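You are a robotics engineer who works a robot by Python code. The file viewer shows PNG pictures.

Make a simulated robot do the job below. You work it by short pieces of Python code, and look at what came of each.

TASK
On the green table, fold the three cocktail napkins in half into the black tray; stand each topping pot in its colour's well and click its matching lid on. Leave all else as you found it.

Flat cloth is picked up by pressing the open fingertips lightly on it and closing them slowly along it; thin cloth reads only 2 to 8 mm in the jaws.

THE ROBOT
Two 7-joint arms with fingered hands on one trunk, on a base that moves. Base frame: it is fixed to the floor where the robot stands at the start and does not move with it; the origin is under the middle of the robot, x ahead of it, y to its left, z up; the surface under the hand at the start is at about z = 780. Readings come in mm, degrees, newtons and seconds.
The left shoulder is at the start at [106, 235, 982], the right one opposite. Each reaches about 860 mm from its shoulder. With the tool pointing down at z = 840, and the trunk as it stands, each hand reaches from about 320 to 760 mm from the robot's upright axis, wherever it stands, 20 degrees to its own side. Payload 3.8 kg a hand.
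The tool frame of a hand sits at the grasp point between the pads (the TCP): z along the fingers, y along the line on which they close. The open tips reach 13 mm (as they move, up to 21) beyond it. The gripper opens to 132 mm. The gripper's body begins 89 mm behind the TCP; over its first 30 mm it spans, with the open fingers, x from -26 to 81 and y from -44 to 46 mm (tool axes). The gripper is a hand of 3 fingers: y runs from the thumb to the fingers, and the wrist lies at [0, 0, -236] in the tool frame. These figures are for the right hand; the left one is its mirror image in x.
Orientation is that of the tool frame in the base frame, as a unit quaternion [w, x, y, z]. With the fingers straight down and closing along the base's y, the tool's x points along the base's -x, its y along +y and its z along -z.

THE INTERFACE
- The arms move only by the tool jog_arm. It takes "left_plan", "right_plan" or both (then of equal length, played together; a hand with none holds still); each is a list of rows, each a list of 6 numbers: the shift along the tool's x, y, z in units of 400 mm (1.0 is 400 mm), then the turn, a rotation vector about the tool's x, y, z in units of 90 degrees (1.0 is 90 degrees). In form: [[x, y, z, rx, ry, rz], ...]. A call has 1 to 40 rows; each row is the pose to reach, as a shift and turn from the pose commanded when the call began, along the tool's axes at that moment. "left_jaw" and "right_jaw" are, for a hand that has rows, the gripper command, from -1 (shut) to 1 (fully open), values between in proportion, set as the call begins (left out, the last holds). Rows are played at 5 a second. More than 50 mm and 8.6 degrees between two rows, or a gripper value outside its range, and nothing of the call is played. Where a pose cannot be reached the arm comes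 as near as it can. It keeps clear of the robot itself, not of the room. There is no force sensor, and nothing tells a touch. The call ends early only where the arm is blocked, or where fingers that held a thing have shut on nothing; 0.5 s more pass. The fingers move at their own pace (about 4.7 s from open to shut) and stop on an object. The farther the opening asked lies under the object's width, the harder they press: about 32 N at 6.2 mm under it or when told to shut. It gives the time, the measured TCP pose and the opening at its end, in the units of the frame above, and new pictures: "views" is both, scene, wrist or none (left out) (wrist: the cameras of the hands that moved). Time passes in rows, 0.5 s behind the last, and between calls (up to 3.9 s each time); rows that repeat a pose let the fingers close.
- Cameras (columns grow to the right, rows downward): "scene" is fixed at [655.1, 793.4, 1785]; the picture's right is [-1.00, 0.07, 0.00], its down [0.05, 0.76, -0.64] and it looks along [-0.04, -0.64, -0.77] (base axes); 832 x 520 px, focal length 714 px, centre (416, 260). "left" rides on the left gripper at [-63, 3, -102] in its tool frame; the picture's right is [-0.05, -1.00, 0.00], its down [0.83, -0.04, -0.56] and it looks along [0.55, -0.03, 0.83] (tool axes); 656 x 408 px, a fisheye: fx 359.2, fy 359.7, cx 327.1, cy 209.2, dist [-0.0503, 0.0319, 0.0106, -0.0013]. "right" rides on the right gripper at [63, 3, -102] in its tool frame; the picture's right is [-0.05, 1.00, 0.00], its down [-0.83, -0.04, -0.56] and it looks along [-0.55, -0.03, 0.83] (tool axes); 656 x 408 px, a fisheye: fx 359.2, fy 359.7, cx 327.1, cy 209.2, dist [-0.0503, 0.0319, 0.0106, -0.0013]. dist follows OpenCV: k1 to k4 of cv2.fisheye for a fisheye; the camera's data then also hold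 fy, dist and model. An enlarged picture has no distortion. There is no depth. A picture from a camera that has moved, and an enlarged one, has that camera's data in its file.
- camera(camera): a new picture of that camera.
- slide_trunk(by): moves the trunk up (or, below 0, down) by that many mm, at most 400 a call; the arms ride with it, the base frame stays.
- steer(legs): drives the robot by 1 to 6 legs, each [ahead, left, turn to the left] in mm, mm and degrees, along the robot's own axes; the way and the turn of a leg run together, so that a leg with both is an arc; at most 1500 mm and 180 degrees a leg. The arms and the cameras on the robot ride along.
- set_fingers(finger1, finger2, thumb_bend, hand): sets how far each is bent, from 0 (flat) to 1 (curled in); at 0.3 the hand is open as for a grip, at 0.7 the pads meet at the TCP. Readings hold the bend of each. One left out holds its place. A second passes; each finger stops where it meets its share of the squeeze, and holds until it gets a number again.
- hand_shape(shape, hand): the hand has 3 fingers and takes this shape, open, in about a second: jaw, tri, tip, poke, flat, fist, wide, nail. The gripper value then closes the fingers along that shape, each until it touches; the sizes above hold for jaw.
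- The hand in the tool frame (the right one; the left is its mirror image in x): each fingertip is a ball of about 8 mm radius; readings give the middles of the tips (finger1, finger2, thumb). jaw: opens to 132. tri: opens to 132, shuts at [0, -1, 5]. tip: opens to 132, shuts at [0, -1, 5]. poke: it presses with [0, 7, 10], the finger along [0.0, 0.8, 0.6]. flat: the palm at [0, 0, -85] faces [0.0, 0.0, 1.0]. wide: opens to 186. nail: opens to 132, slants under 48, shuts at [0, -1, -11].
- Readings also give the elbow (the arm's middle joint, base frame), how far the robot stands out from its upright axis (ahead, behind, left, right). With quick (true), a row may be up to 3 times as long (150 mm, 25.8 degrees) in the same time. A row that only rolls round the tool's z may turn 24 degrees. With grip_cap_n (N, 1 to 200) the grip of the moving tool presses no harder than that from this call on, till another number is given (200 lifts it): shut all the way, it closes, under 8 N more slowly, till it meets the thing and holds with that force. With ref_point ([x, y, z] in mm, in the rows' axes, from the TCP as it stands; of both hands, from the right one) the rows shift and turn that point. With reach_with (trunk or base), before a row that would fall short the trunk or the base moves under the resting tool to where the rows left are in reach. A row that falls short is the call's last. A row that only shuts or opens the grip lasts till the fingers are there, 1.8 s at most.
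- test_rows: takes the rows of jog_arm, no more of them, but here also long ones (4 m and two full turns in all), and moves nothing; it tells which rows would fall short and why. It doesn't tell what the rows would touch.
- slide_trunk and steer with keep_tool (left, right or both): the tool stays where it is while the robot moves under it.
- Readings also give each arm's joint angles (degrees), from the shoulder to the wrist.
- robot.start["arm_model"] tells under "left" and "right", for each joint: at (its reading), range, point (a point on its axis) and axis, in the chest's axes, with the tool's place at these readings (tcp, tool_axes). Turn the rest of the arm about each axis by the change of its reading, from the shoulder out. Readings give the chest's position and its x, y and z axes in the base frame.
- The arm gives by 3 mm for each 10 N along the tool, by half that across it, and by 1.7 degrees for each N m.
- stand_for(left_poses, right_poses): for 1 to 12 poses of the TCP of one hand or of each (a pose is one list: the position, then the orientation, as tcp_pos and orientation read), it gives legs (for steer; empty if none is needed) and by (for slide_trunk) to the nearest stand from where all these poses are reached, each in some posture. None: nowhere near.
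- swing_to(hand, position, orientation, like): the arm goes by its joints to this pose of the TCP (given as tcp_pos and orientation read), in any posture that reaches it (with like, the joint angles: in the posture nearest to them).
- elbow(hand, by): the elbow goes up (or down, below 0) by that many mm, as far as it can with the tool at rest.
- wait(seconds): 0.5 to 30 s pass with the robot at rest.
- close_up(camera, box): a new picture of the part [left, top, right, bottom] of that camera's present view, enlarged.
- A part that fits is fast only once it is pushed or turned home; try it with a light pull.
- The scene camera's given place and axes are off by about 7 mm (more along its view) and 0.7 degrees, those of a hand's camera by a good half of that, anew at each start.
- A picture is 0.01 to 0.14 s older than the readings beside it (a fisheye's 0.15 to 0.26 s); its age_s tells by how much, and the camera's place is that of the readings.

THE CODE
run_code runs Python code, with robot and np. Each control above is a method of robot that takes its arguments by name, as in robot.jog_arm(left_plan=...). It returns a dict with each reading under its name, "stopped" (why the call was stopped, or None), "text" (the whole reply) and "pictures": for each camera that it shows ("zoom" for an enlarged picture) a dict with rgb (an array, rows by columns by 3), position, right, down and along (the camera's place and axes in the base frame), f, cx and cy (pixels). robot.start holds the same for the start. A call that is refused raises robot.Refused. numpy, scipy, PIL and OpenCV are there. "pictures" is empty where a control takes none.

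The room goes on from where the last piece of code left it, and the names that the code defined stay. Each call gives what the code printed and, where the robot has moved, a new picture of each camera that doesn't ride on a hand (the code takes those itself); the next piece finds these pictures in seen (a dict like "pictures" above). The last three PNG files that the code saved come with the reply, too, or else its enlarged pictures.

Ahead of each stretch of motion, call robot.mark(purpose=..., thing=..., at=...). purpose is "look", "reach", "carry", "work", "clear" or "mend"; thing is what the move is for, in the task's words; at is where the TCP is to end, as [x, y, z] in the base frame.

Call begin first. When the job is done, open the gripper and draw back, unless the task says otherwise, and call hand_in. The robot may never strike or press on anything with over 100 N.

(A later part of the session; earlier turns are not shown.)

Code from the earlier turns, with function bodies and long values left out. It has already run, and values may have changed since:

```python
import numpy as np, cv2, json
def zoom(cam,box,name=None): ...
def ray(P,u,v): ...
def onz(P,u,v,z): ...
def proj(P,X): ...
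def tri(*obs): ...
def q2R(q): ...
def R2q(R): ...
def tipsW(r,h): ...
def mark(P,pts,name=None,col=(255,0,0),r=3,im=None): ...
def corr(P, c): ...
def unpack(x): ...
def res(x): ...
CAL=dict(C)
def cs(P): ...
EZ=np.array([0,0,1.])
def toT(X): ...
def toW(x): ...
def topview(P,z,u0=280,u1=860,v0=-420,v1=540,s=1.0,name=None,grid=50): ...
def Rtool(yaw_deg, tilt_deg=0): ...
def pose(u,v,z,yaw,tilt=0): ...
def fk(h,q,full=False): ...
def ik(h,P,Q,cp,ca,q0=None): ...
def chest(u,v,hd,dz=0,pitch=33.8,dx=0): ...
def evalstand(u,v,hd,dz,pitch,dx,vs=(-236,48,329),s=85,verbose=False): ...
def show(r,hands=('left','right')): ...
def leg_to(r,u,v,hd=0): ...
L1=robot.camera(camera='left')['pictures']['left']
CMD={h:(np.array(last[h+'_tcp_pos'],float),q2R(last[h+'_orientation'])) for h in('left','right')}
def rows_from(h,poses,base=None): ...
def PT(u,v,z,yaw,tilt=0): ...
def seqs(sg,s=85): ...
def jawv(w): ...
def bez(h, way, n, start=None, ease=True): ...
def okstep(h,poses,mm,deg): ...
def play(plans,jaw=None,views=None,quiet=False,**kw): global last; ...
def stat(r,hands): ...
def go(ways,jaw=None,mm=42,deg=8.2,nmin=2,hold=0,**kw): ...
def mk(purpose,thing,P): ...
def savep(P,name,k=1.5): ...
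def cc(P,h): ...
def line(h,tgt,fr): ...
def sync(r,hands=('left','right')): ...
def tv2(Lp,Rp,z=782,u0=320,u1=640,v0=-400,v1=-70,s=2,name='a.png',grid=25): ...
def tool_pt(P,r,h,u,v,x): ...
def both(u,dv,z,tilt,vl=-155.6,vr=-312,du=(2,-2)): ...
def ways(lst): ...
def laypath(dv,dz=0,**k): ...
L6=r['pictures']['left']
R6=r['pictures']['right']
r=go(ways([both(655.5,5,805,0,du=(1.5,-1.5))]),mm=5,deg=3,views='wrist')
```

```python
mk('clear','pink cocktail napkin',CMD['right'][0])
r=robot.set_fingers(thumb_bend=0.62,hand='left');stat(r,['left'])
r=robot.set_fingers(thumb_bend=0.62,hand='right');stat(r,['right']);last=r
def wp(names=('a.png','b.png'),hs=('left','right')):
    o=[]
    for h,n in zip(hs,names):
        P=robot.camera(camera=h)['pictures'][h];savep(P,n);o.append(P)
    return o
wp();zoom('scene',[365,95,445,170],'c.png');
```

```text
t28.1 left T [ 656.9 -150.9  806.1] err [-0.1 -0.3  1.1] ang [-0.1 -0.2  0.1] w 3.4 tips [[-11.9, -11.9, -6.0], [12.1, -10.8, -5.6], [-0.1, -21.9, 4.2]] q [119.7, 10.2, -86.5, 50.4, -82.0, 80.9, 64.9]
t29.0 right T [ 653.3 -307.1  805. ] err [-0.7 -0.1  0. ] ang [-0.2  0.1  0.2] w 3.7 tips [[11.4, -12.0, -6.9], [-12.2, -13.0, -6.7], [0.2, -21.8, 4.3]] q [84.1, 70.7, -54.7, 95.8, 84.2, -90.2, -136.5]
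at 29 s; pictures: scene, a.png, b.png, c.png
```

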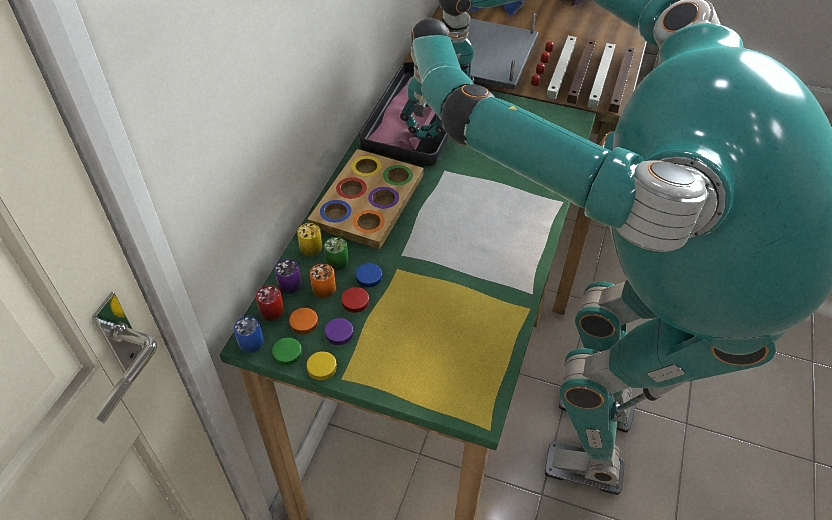

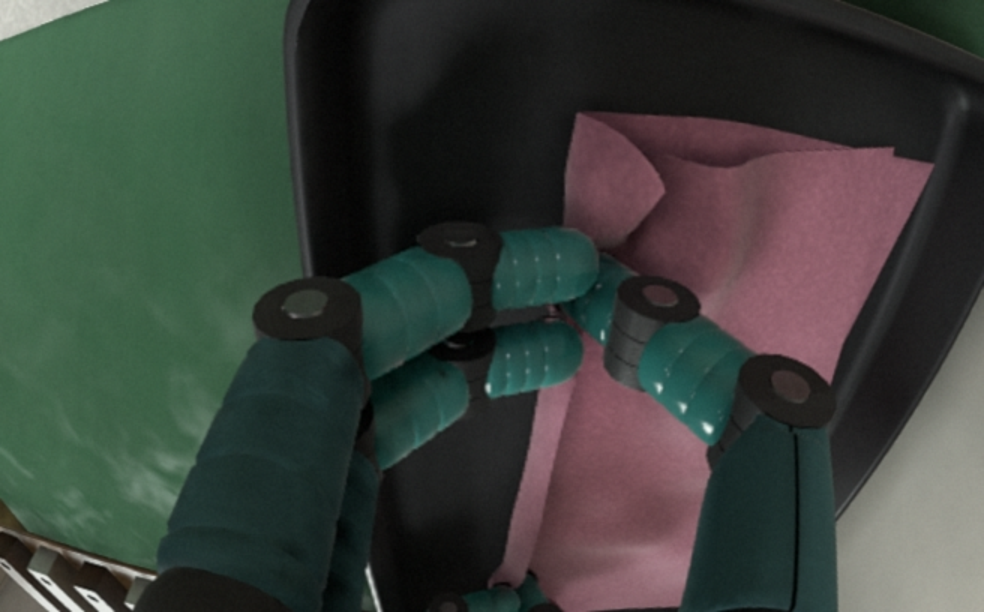

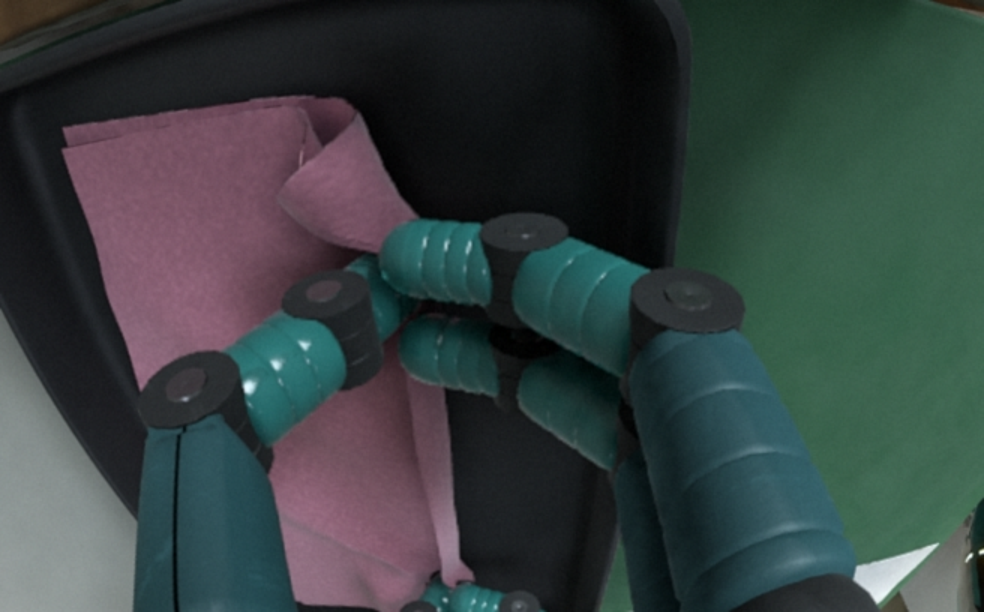

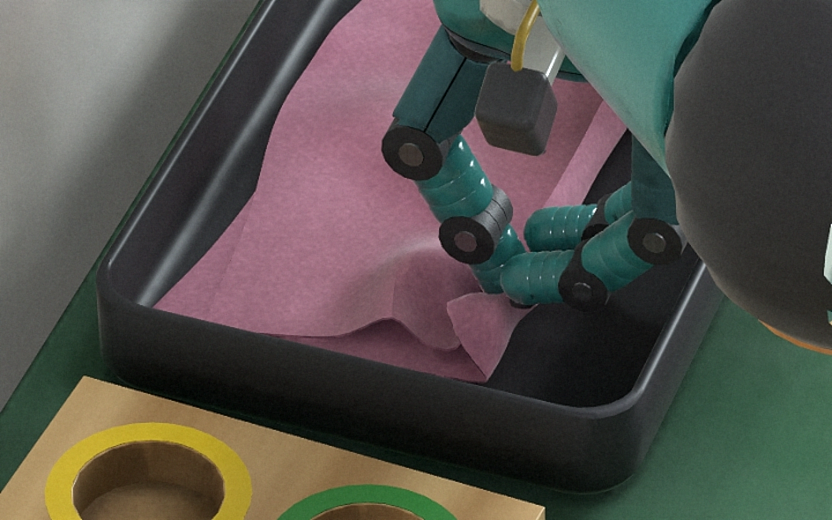

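```python
mk('mend','pink cocktail napkin',both(630,5,922,5)['right'][0])
DU=(1.5,-1.5)
r=go(ways([both(668,5,850,3,du=DU),both(668,5,905,5,du=DU),both(652,5,925,5,du=DU),both(630,5,922,5,du=DU)]),mm=20,deg=4,hold=1,views='wrist')
wp();Zs=zoom('scene',[340,20,540,190],'c.png');
```

```text
t31.5 left T [ 631.6 -150.5  921.5] err [ 0.1  0.1 -0.5] ang [0.3 0.1 0.1] w 3.8 tips [[-11.9, -13.7, -8.2], [11.9, -13.3, -6.9], [0.2, -22.9, 4.0]] q [130.4, 17.8, -82.6, 65.1, -79.8, 87.1, 74.9]
t31.5 right T [ 628.3 -307.7  921.8] err [-0.2 -0.7 -0.2] ang [-0.1 -0.1  0.1] w 3.8 tips [[12.0, -14.5, -7.5], [-12.2, -13.0, -6.7], [0.0, -23.2, 3.9]] q [91.5, 79.7, -48.4, 106.5, 91.9, -97.6, -131.1]
at 33 s; pictures: scene, a.png, b.png, c.png
```

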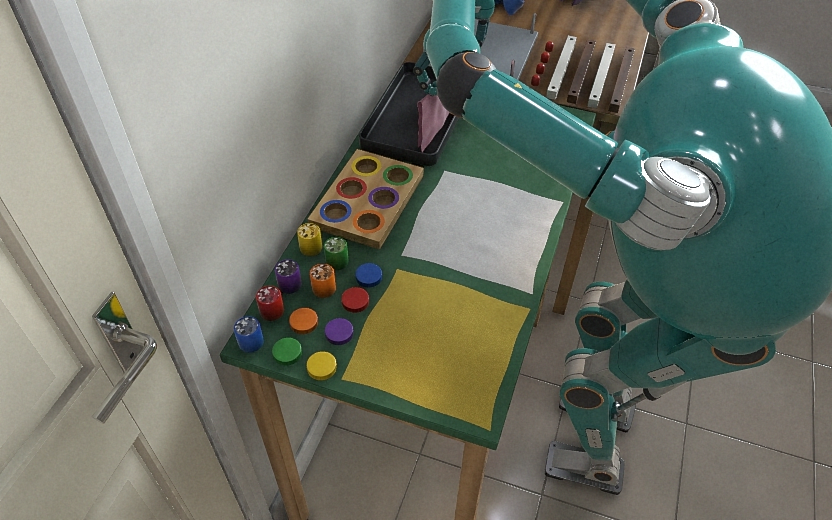

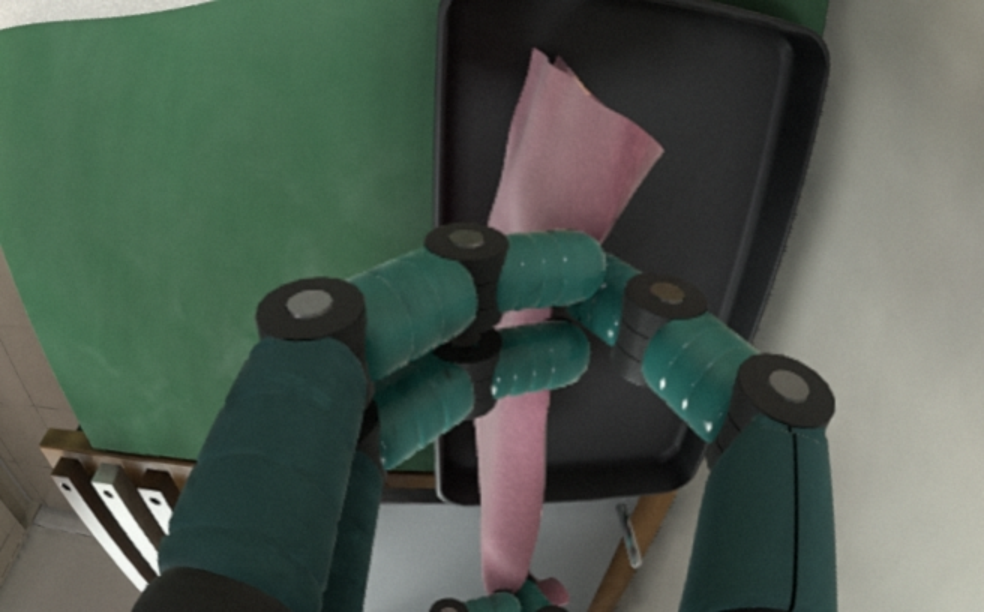

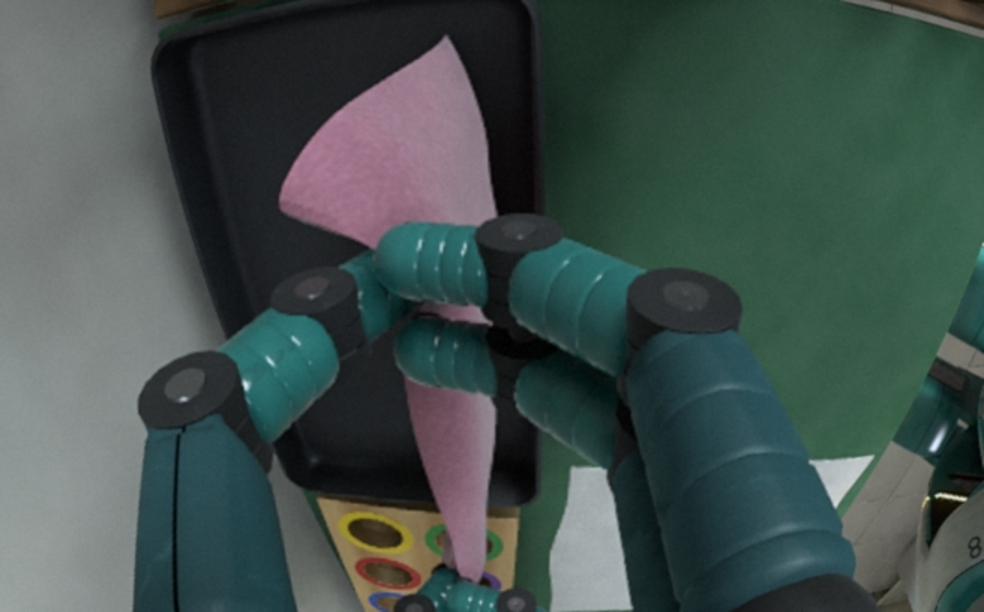

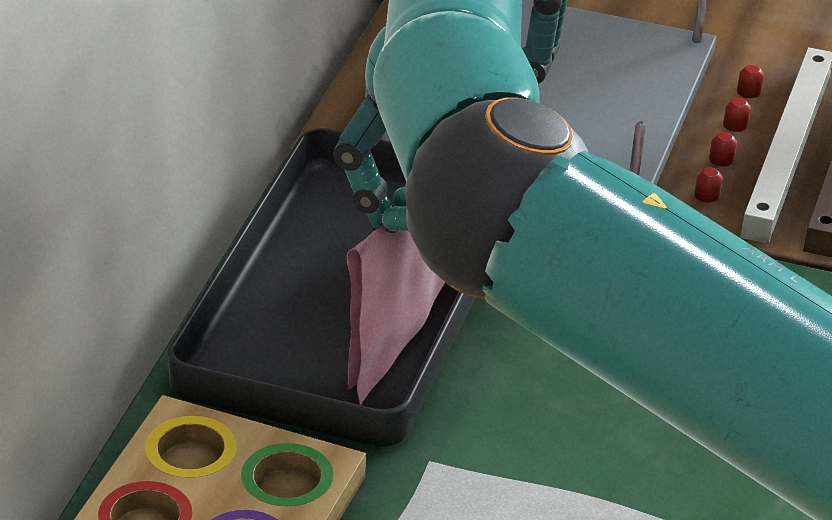

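```python
L7=robot.camera(camera='left')['pictures']['left'];R7=robot.camera(camera='right')['pictures']['right']
X,e=tri((cs(Zs),361,403),(cc(L7,'l'),533/1.5,48/1.5));print(toT(X),e)
X,e=tri((cs(Zs),349,388),(cc(L7,'l'),558/1.5,56/1.5));print(toT(X),e)
print(toT(onz(cc(R7,'r'),446/1.5,36/1.5,800)))
tv2(L7,R7,z=815,u0=590,u1=820,v0=-400,v1=-60,s=2,name='a.png',grid=20)
topview(cs(Zs),815,u0=590,u1=830,v0=-420,v1=20,s=2.5,name='b.png',grid=20)
```

```text
[ 656.3 -107.4  794. ] [2.9, 2.9]
[ 665.4 -108.9  803.6] [2.6, 2.6]
[ 655.9 -354.9  800. ]
at 33 s; pictures: a.png, b.png
```

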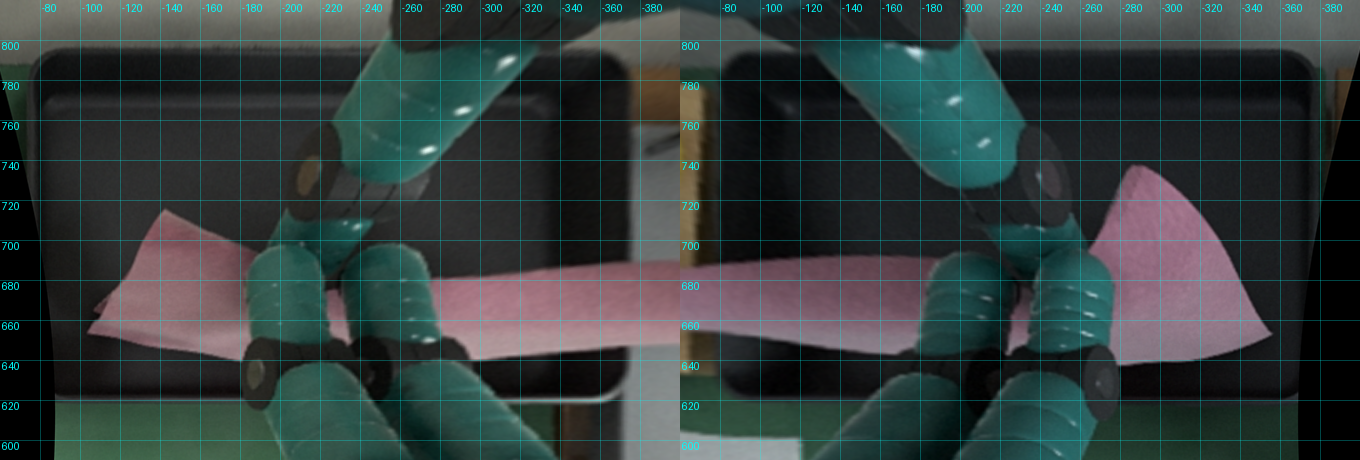

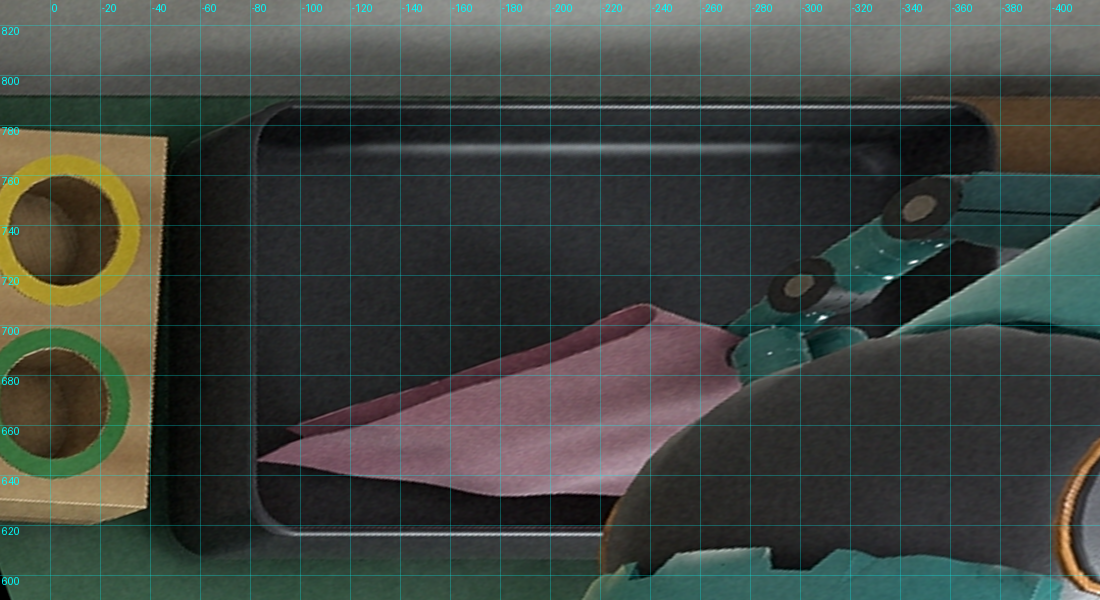

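```python
def lay2(dv,dz=0,**k):
    return [both(629,dv,912+dz,5,**k),both(638,dv,903+dz,5,**k),both(660,dv,886+dz,6,**k),both(688,dv,860+dz,8,**k),both(714,dv,832+dz,10,**k),both(732,dv,812+dz,11,**k),both(741,dv,804+dz,12,**k)]
mk('carry','pink cocktail napkin',lay2(5)[-1]['right'][0])
w=ways(lay2(5,du=DU))
t=robot.test_rows(left_plan=rows_from('left',w['left']),right_plan=rows_from('right',w['right']));print(t['text'][:200])
if t['text'].startswith('every'):
    r=go(w,mm=14,deg=4)
    wp();Zs=zoom('scene',[340,20,540,190],'c.png');
```

```text
every row is in reach
left fingertips at the last pose, as now bent (base frame): [[642.0, -420.0, 814.0], [633.0, -442.0, 813.0], [648.0, -435.0, 805.0]]
right fingertips at the last pose, as now ben
t36.6 left T [ 742.2 -150.5  803.7] err [-0.3  0.1 -0.3] ang [-0.2  0.   0. ] w 2.8 tips [[-11.9, -13.7, -8.2], [11.8, -14.9, -8.7], [0.5, -21.5, 2.8]] q [119.8, 1.8, -88.5, 28.6, -88.1, 74.4, 53.2]
t36.6 right T [ 739.2 -306.5  804.1] err [-0.3  0.5  0.1] ang [ 0.2 -0.1  0.2] w 2.9 tips [[12.1, -14.7, -9.2], [-12.2, -13.5, -7.9], [0.4, -21.4, 3.5]] q [86.7, 65.8, -55.8, 85.8, 75.1, -80.7, -141.0]
at 37 s; pictures: scene, a.png, b.png, c.png
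```

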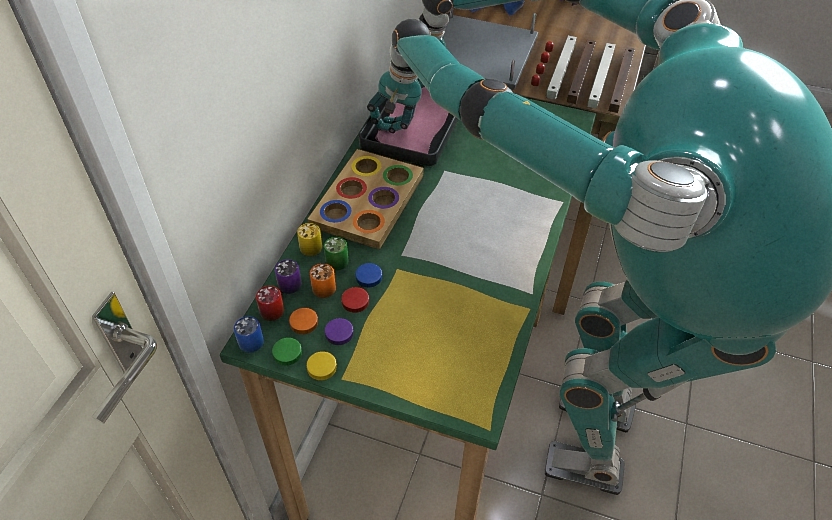

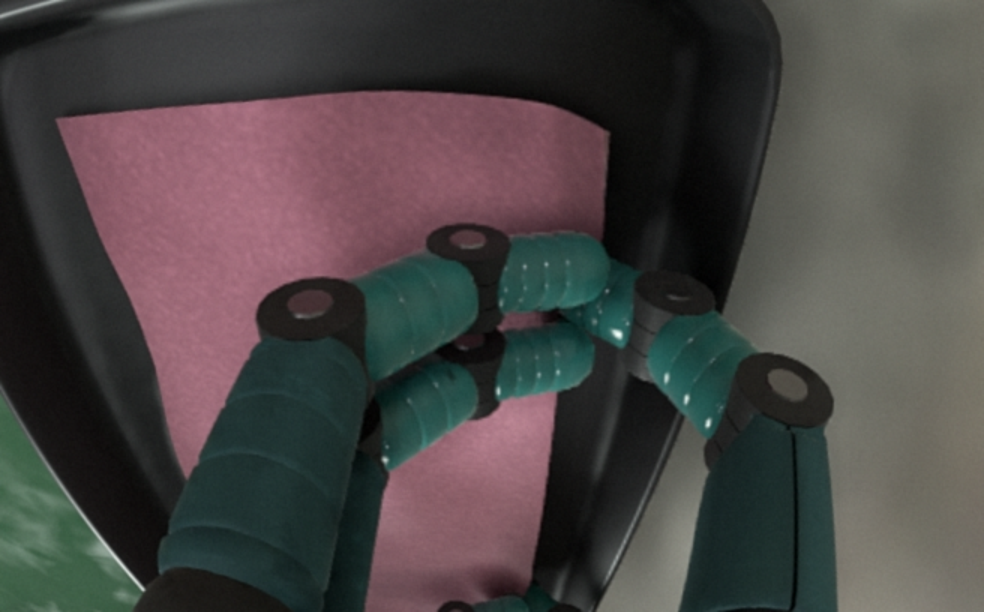

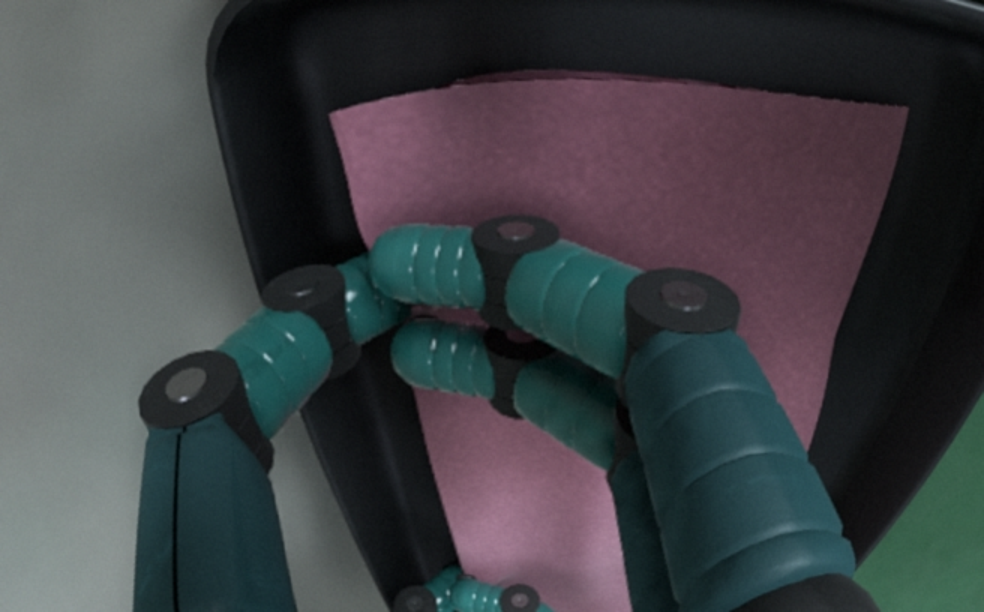

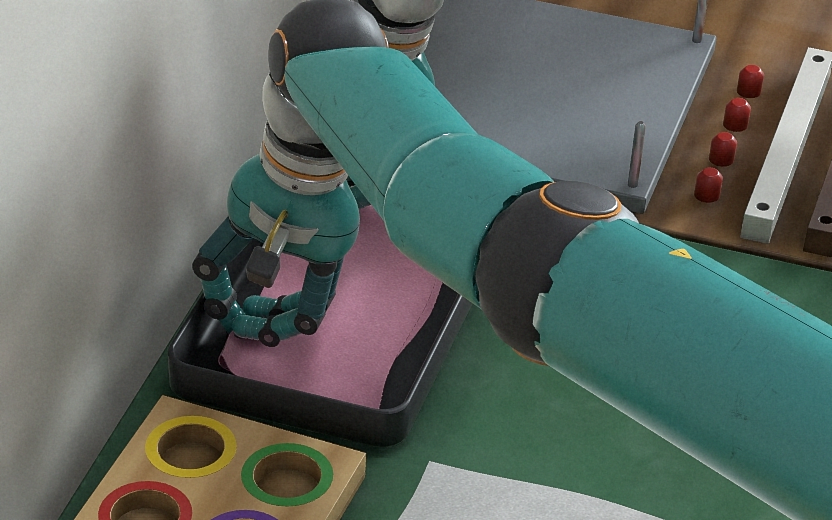

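```python
print(r['left_bend'],r['right_bend'])
mk('clear','pink cocktail napkin',toW([735,-307,860]))
r=robot.set_fingers(finger1=0.715,finger2=0.715,thumb_bend=0.61,hand='left');stat(r,['left'])
r=robot.set_fingers(finger1=0.715,finger2=0.715,thumb_bend=0.61,hand='right');stat(r,['right']);last=r
wp();zoom('scene',[355,85,445,170],'c.png');
```

```text
[0.82, 0.82, 0.41] [0.82, 0.82, 0.41]
t37.7 left T [ 742.9 -150.1  805.6] err [0.4 0.5 1.6] ang [-0.1 -0.1  0. ] w 6.8 tips [[-12.1, 3.0, 3.3], [12.1, 4.3, 3.2], [-0.2, -14.4, -1.9]] q [120.0, 1.9, -88.5, 28.7, -88.1, 74.4, 53.3]
t38.5 right T [ 739.6 -306.9  803.9] err [ 0.1  0.1 -0.1] ang [ 0.1 -0.2  0. ] w 14.0 tips [[12.4, 5.8, 4.1], [-12.5, 5.8, 3.5], [0.4, -20.7, 1.9]] q [86.7, 65.8, -55.8, 85.7, 75.1, -80.7, -141.0]
at 39 s; pictures: scene, a.png, b.png, c.png
```

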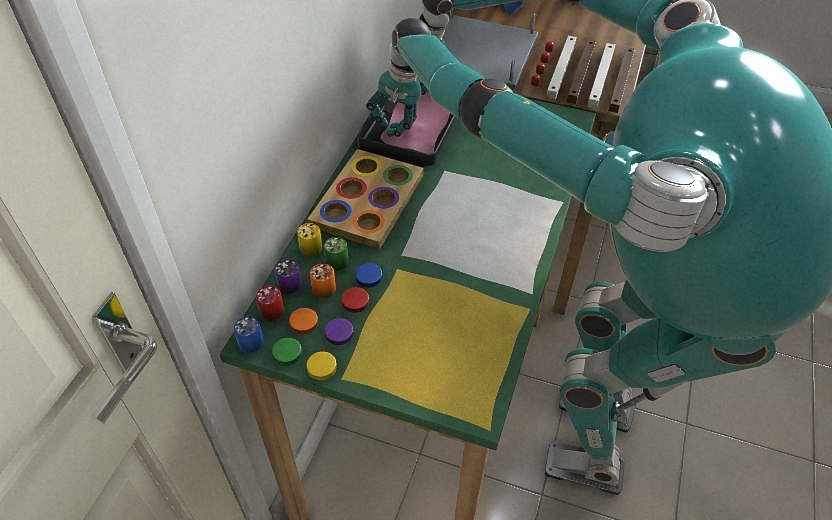

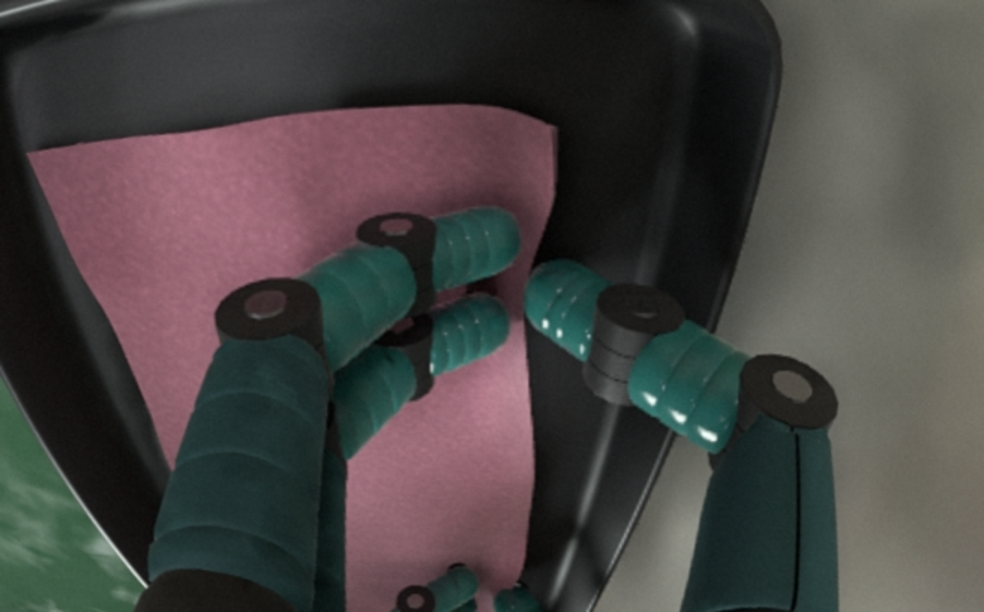

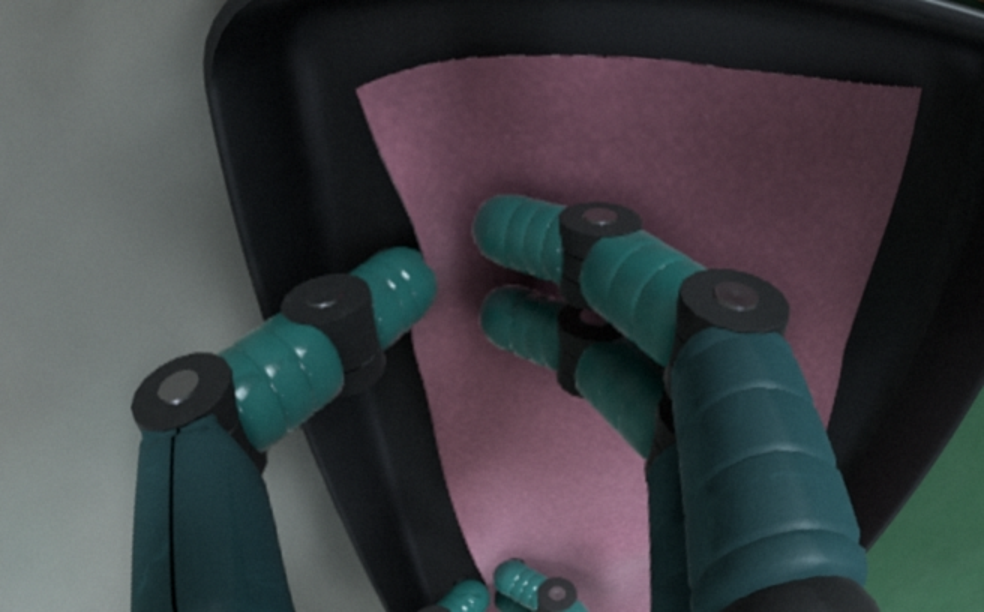

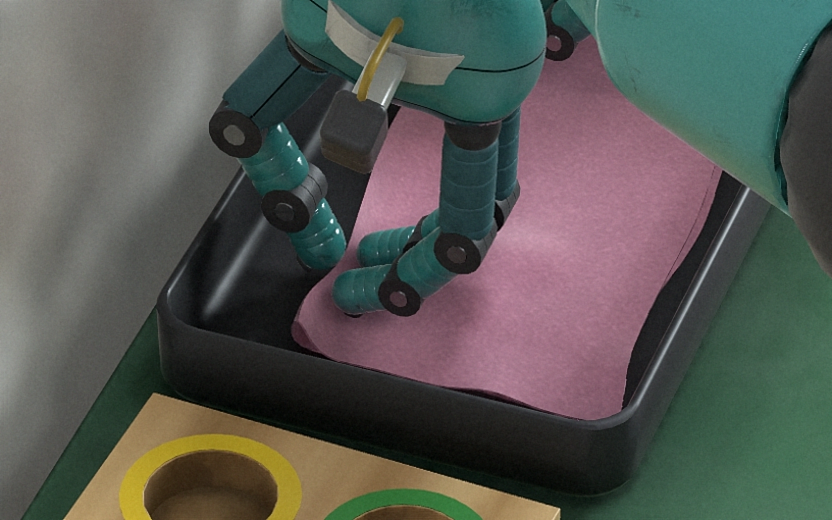

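```python
mk('clear','pink cocktail napkin',toW([728,-307,860]))
r=go(ways([both(741,5,822,12,du=DU),both(728,5,862,10,du=DU)]),mm=22,deg=4,views='wrist')
savep(r['pictures']['left'],'a.png');savep(r['pictures']['right'],'b.png')
print(topview(corr(L1,CAL['l']),781,u0=320,u1=640,v0=-110,v1=480,s=2,name='c.png',grid=25).size)
```

```text
t40.1 left T [ 729.5 -150.5  862.1] err [-0.   0.1  0.1] ang [-0.   0.2  0.1] w 8.6 tips [[-11.9, 5.3, 3.3], [11.8, 5.7, 4.0], [-0.4, -14.4, -1.6]] q [125.0, 5.6, -86.0, 34.0, -85.2, 80.8, 55.0]
t40.1 right T [ 726.5 -307.4  861.6] err [-0.  -0.4 -0.4] ang [-0.2 -0.2 -0.1] w 17.2 tips [[12.4, 5.8, 4.1], [-12.5, 5.8, 3.5], [-0.3, -24.0, 4.1]] q [91.2, 68.2, -53.4, 87.9, 79.5, -88.8, -140.6]
(1180, 640)
at 40 s; pictures: scene, a.png, b.png, c.png
```

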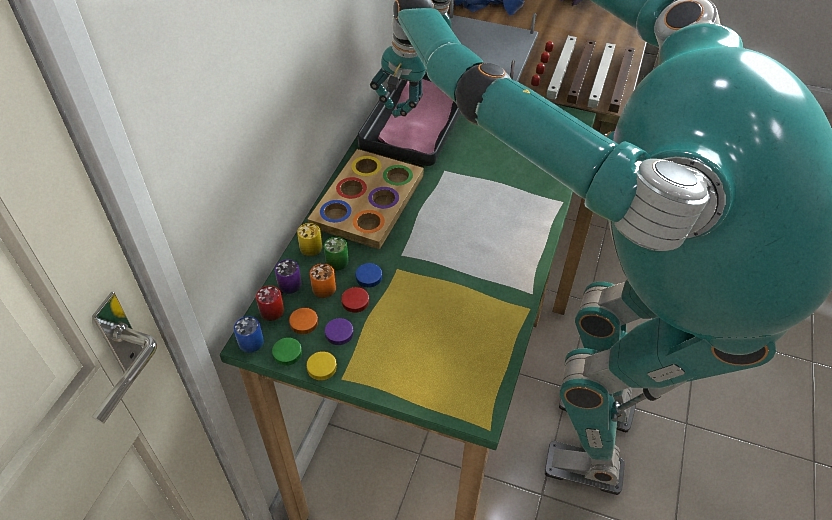

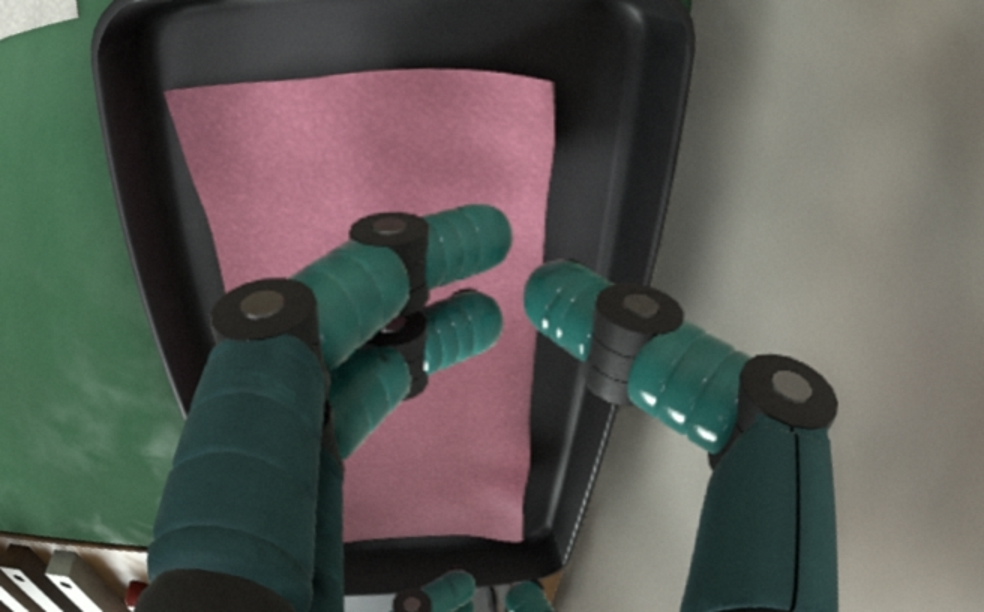

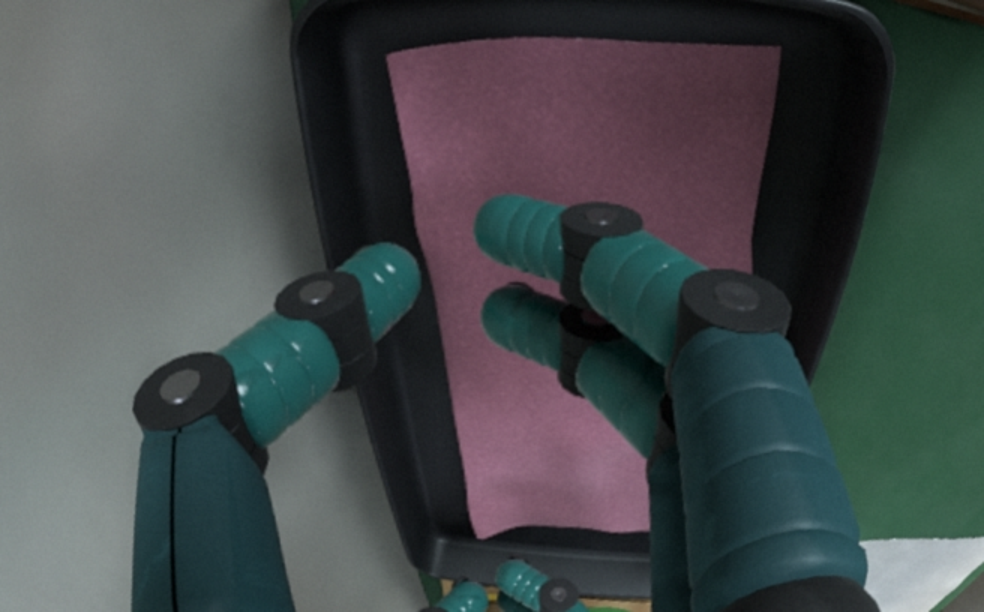

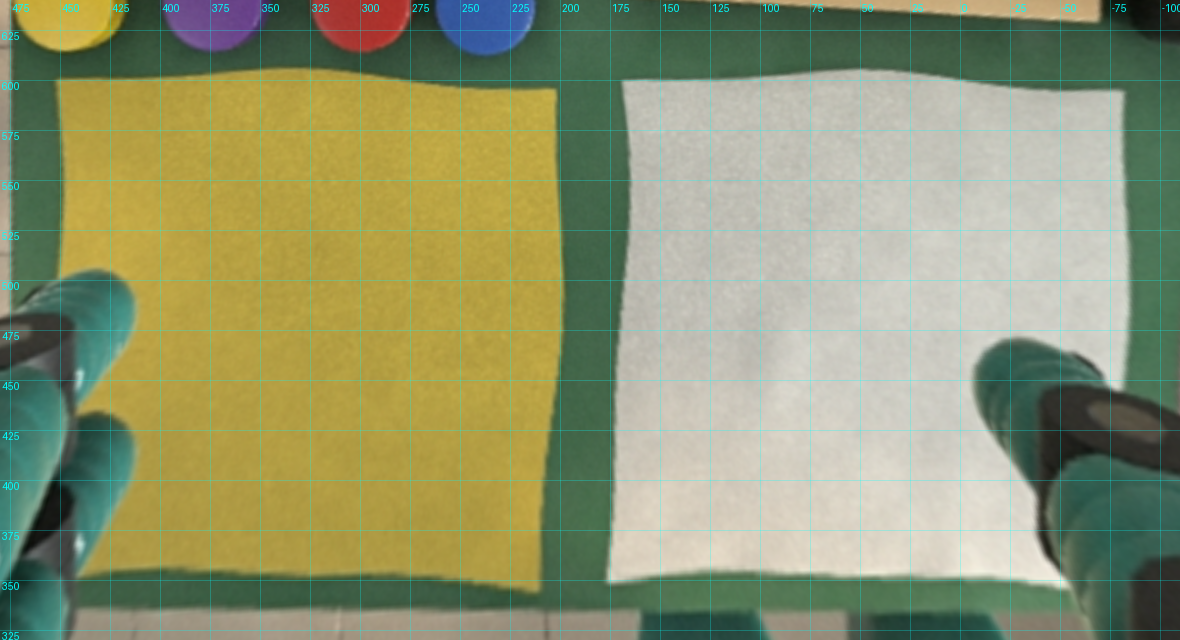

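```python
mk('reach','white cocktail napkin',toW([472,-34,797]))
def pair(ul,vl,ur,vr,z,tilt=0): return {'left':PT(ul,vl,z,90,tilt),'right':PT(ur,vr,z,90,tilt)}
r=go(ways([pair(600,-20,597,-178,878,5),pair(490,112,485,-46,856,0),pair(477,124,472,-34,818,-1)]),jaw=50,views='wrist')
Lp=r['pictures']['left'];Rp=r['pictures']['right']
tv2(Lp,Rp,z=782,v0=-120,v1=210)
```

```text
t43.3 left T [476.3 124.1 818.3] err [-0.7  0.1  0.3] ang [ 0.1 -0.1  0.2] w 50.0 tips [[-12.1, 32.9, 4.4], [11.0, 33.1, 5.3], [-0.3, -33.8, 3.9]] q [115.1, 68.1, -91.2, 134.5, -90.4, 73.6, 91.0]
t43.3 right T [471.2 -34.  817.8] err [-0.8  0.  -0.2] ang [-0.1 -0.1  0.1] w 49.6 tips [[11.6, 33.3, 4.1], [-12.3, 32.7, 4.9], [-0.3, -33.6, 4.2]] q [99.2, 39.7, -67.4, 122.0, 82.9, -96.2, -77.5]
at 43 s; pictures: scene, a.png
```

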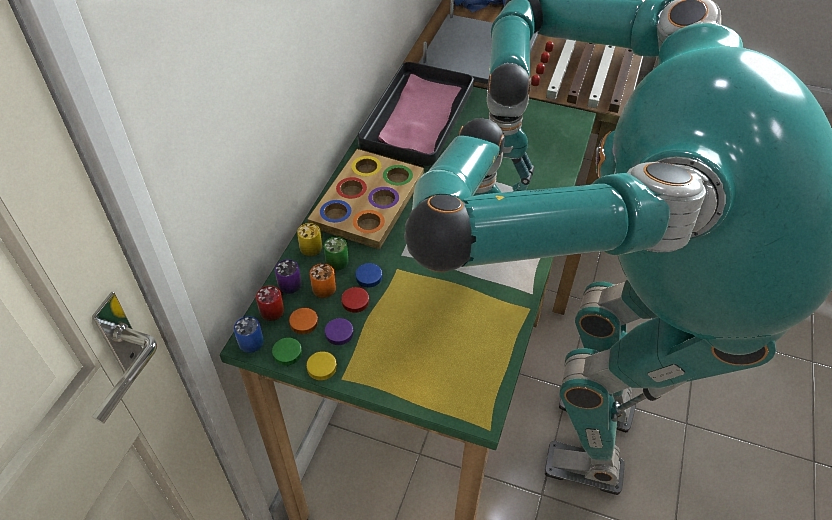

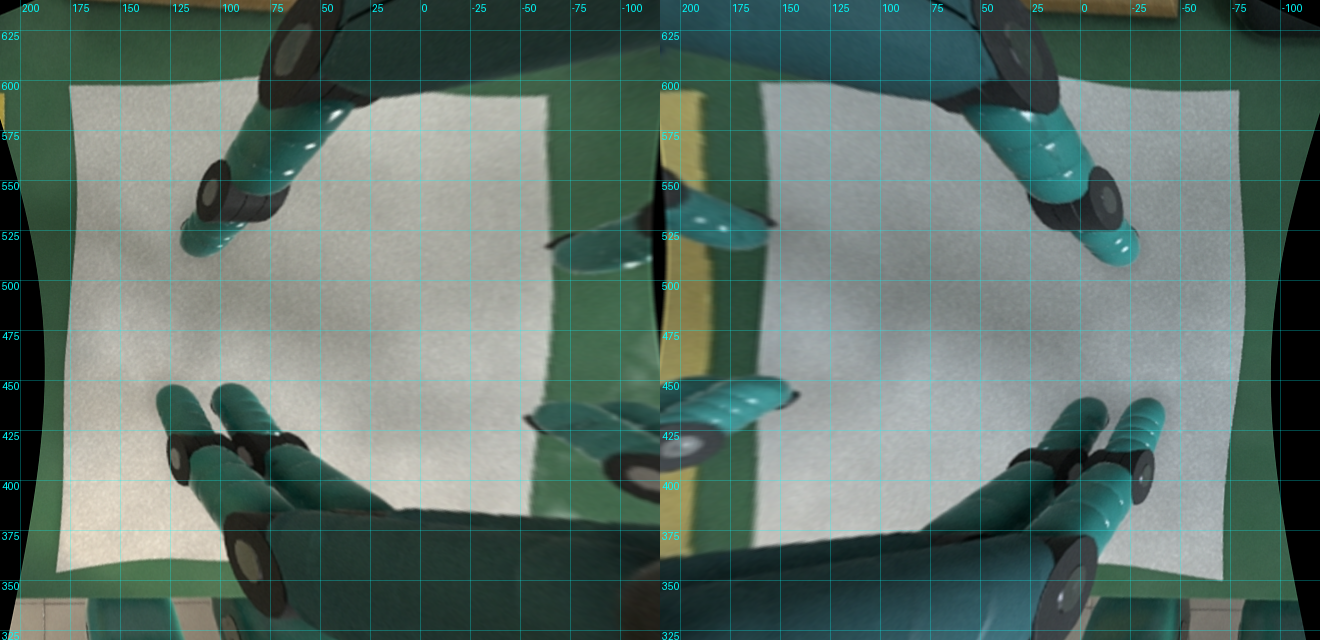

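```python
def touch(tg,depth=5.0):
    fr=[.3,.6,.82,.94,1]
    r=play({h:line(h,tg[h],fr) for h in tg})
    for k in range(3):
        e={h:r[h+'_tcp_pos'][2]-CMD[h][0][2] for h in tg}
        if all(abs(x-depth)<=1.0 for x in e.values()) or r['stopped']: break
        r=play({h:[(CMD[h][0]+EZ*(np.clip(e[h]-depth,-5,5) if abs(e[h]-depth)>0.6 else 0),CMD[h][1])] for h in tg})
    return r
r=touch({'left':PT(477,128,791.5,90,-1),'right':PT(473,-34,791,90,-1)})
```

```text
t44.6 left T [476.9 126.5 797.3] err [-0.1 -1.5  5.8] ang [ 0.  -0.6  0.2] w 50.8 tips [[-12.1, 32.9, 4.4], [11.0, 33.1, 5.3], [-0.3, -33.8, 3.9]] q [112.0, 67.1, -93.2, 133.7, -95.1, 71.8, 91.4]
t44.6 right T [472.9 -33.8 796.8] err [-0.1  0.2  5.8] ang [ 0.1 -0.8  0.1] w 50.2 tips [[11.6, 33.3, 4.1], [-12.3, 32.7, 4.9], [-0.3, -33.6, 4.2]] q [96.7, 39.1, -69.7, 121.1, 78.8, -94.4, -78.5]
at 45 s; pictures: scene
```

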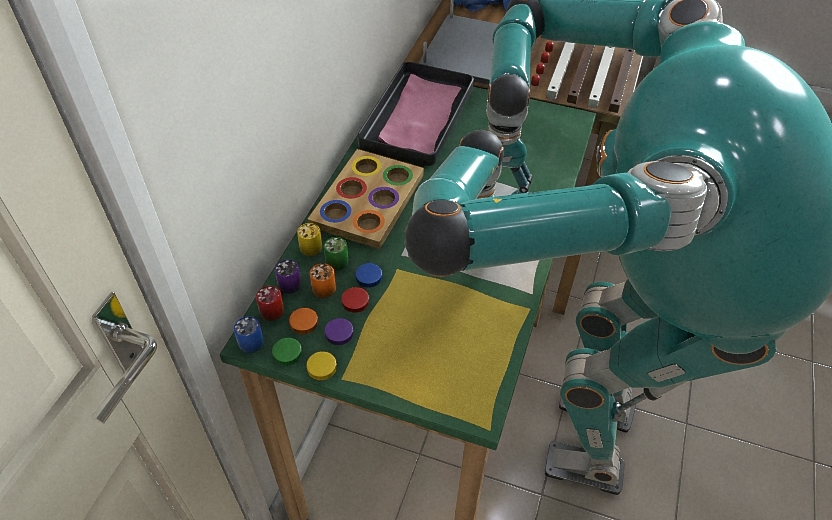

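```python
mk('work','white cocktail napkin',toW([473,-34,794]))
r=play({'left':[PT(477,127.5,792,90,0)],'right':[PT(473,-34,791.5,90,0)]})
def pinch():
    global last
    r=robot.jog_arm(left_plan=[[0]*6]*8,right_plan=[[0]*6]*8,left_jaw=-1,right_jaw=-1);last=r
    print(r['stopped']);stat(r,['left','right'])
    if r['stopped']: sync(r)
    return r
r=pinch()
```

```text
t45.4 left T [476.4 126.5 797.5] err [-0.6 -1.   5.5] ang [-0.3 -0.1  0.2] w 50.0 tips [[-12.1, 32.9, 4.4], [12.0, 32.0, 5.1], [-0.3, -33.8, 3.9]] q [112.0, 67.4, -93.1, 134.3, -95.6, 71.6, 91.9]
t45.4 right T [472.3 -33.9 797. ] err [-0.7  0.1  5.5] ang [ 0.2 -0.3  0.2] w 49.8 tips [[11.6, 33.3, 4.1], [-12.3, 32.7, 4.9], [-0.3, -33.6, 4.2]] q [96.8, 39.2, -69.8, 121.8, 78.3, -94.5, -78.0]
stopped in row 8 (right hand): the held thing left the tool; the commanded pose is now the measured one
t48.8 left T [476.9 127.2 795.8] err [-0.1 -0.3  3.8] ang [-0.1  0.2  0.2] w 7.7 tips [[-12.4, 8.0, 3.7], [11.6, 6.9, 3.7], [0.0, -0.8, -1.4]] q [111.9, 67.3, -93.2, 134.2, -95.6, 71.8, 91.8]
t48.8 right T [473.2 -33.8 796. ] err [0.2 0.2 4.5] ang [ 0.3 -0.3 -0. ] w 0.0 tips [[11.2, -3.0, 3.5], [-11.9, -1.4, 3.7], [-0.3, 1.2, 1.1]] q [96.8, 39.3, -69.8, 122.0, 78.2, -94.4, -77.9]
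at 49 s; pictures: scene
```

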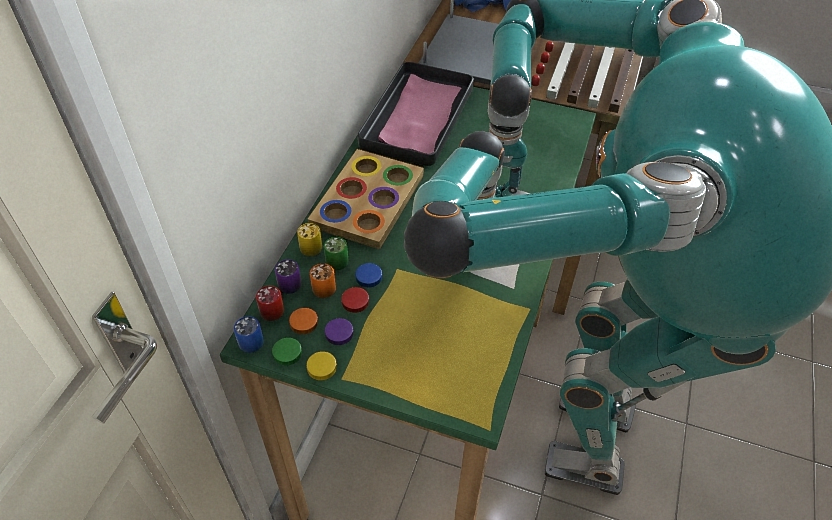

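```python
Lp,Rp=wp();tv2(Lp,Rp,z=779,v0=-120,v1=210,name='c.png')
```

```text
at 49 s; pictures: a.png, b.png, c.png
```

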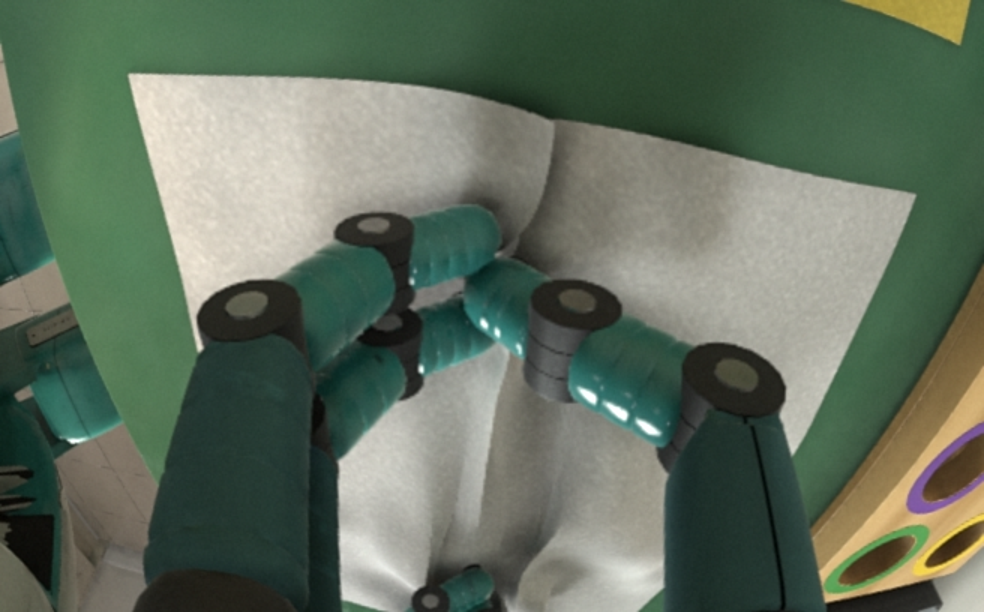

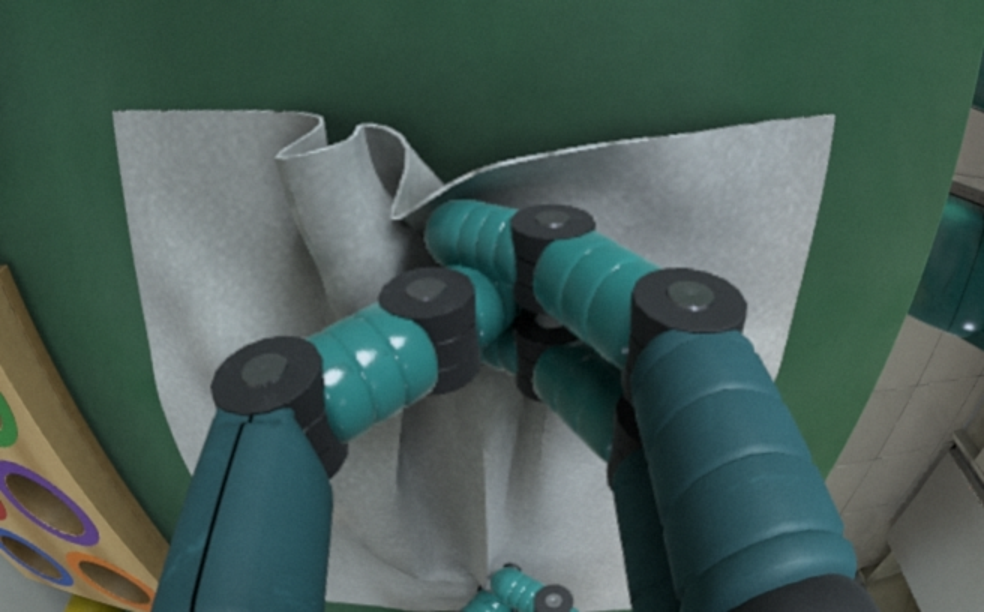

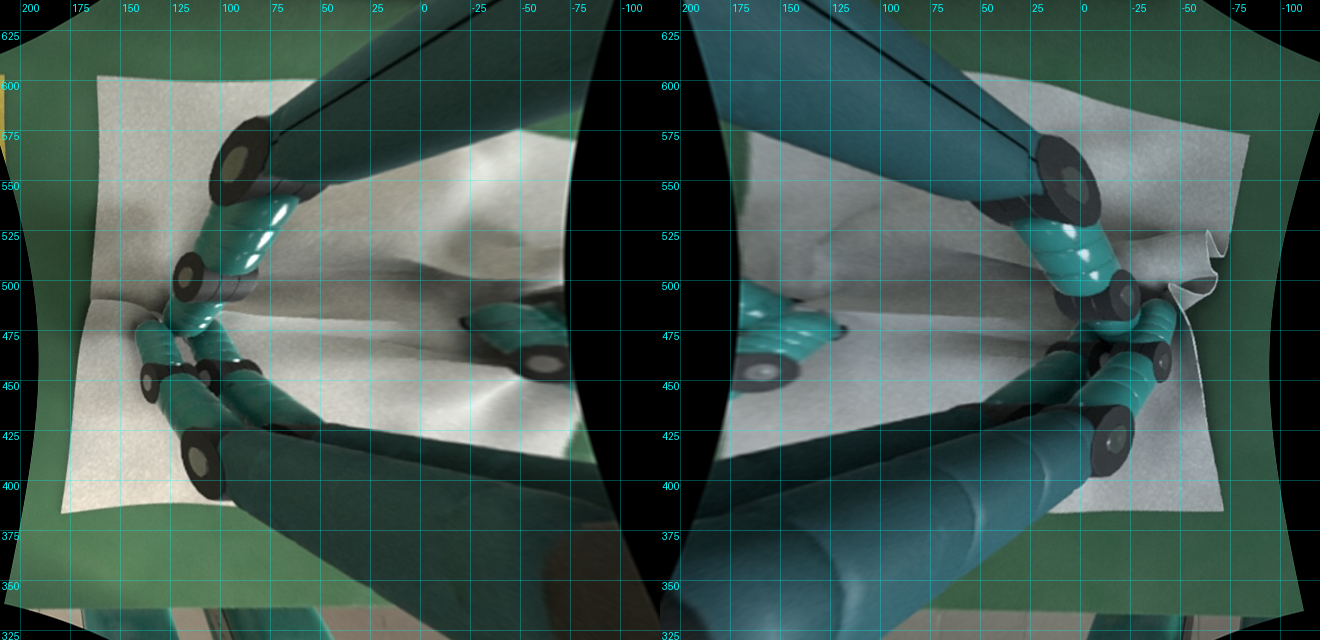

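```python
mk('mend','white cocktail napkin',toW([480,-34,815]))
pl={'left':[PT(477,127.3,795,90,0)]*10,
    'right':[PT(473,-34,z,90,0) for z in (796,799,804,810,815,818)]+[PT(u,-34,818,90,0) for u in (475,478,480,480)]}
r=play(pl,jaw={'left':52,'right':66})
Lp,Rp=wp();tv2(Lp,Rp,z=779,v0=-120,v1=210,name='c.png')
```

```text
t51.7 left T [480.5 126.8 797.4] err [ 3.5 -0.5  2.4] ang [ 0.  -0.4  0.2] w 55.1 tips [[-11.4, 34.7, 5.0], [11.7, 36.0, 5.2], [-0.5, -35.4, 3.7]] q [112.1, 67.3, -93.0, 134.0, -95.8, 72.0, 91.9]
t51.7 right T [480.9 -33.9 817.8] err [ 0.9  0.1 -0.2] ang [0.1 0.1 0.1] w 66.2 tips [[11.1, 41.0, 4.6], [-12.2, 40.8, 4.9], [0.2, -42.9, 3.6]] q [98.8, 39.8, -67.6, 120.8, 81.8, -95.8, -79.1]
at 52 s; pictures: scene, a.png, b.png, c.png
```

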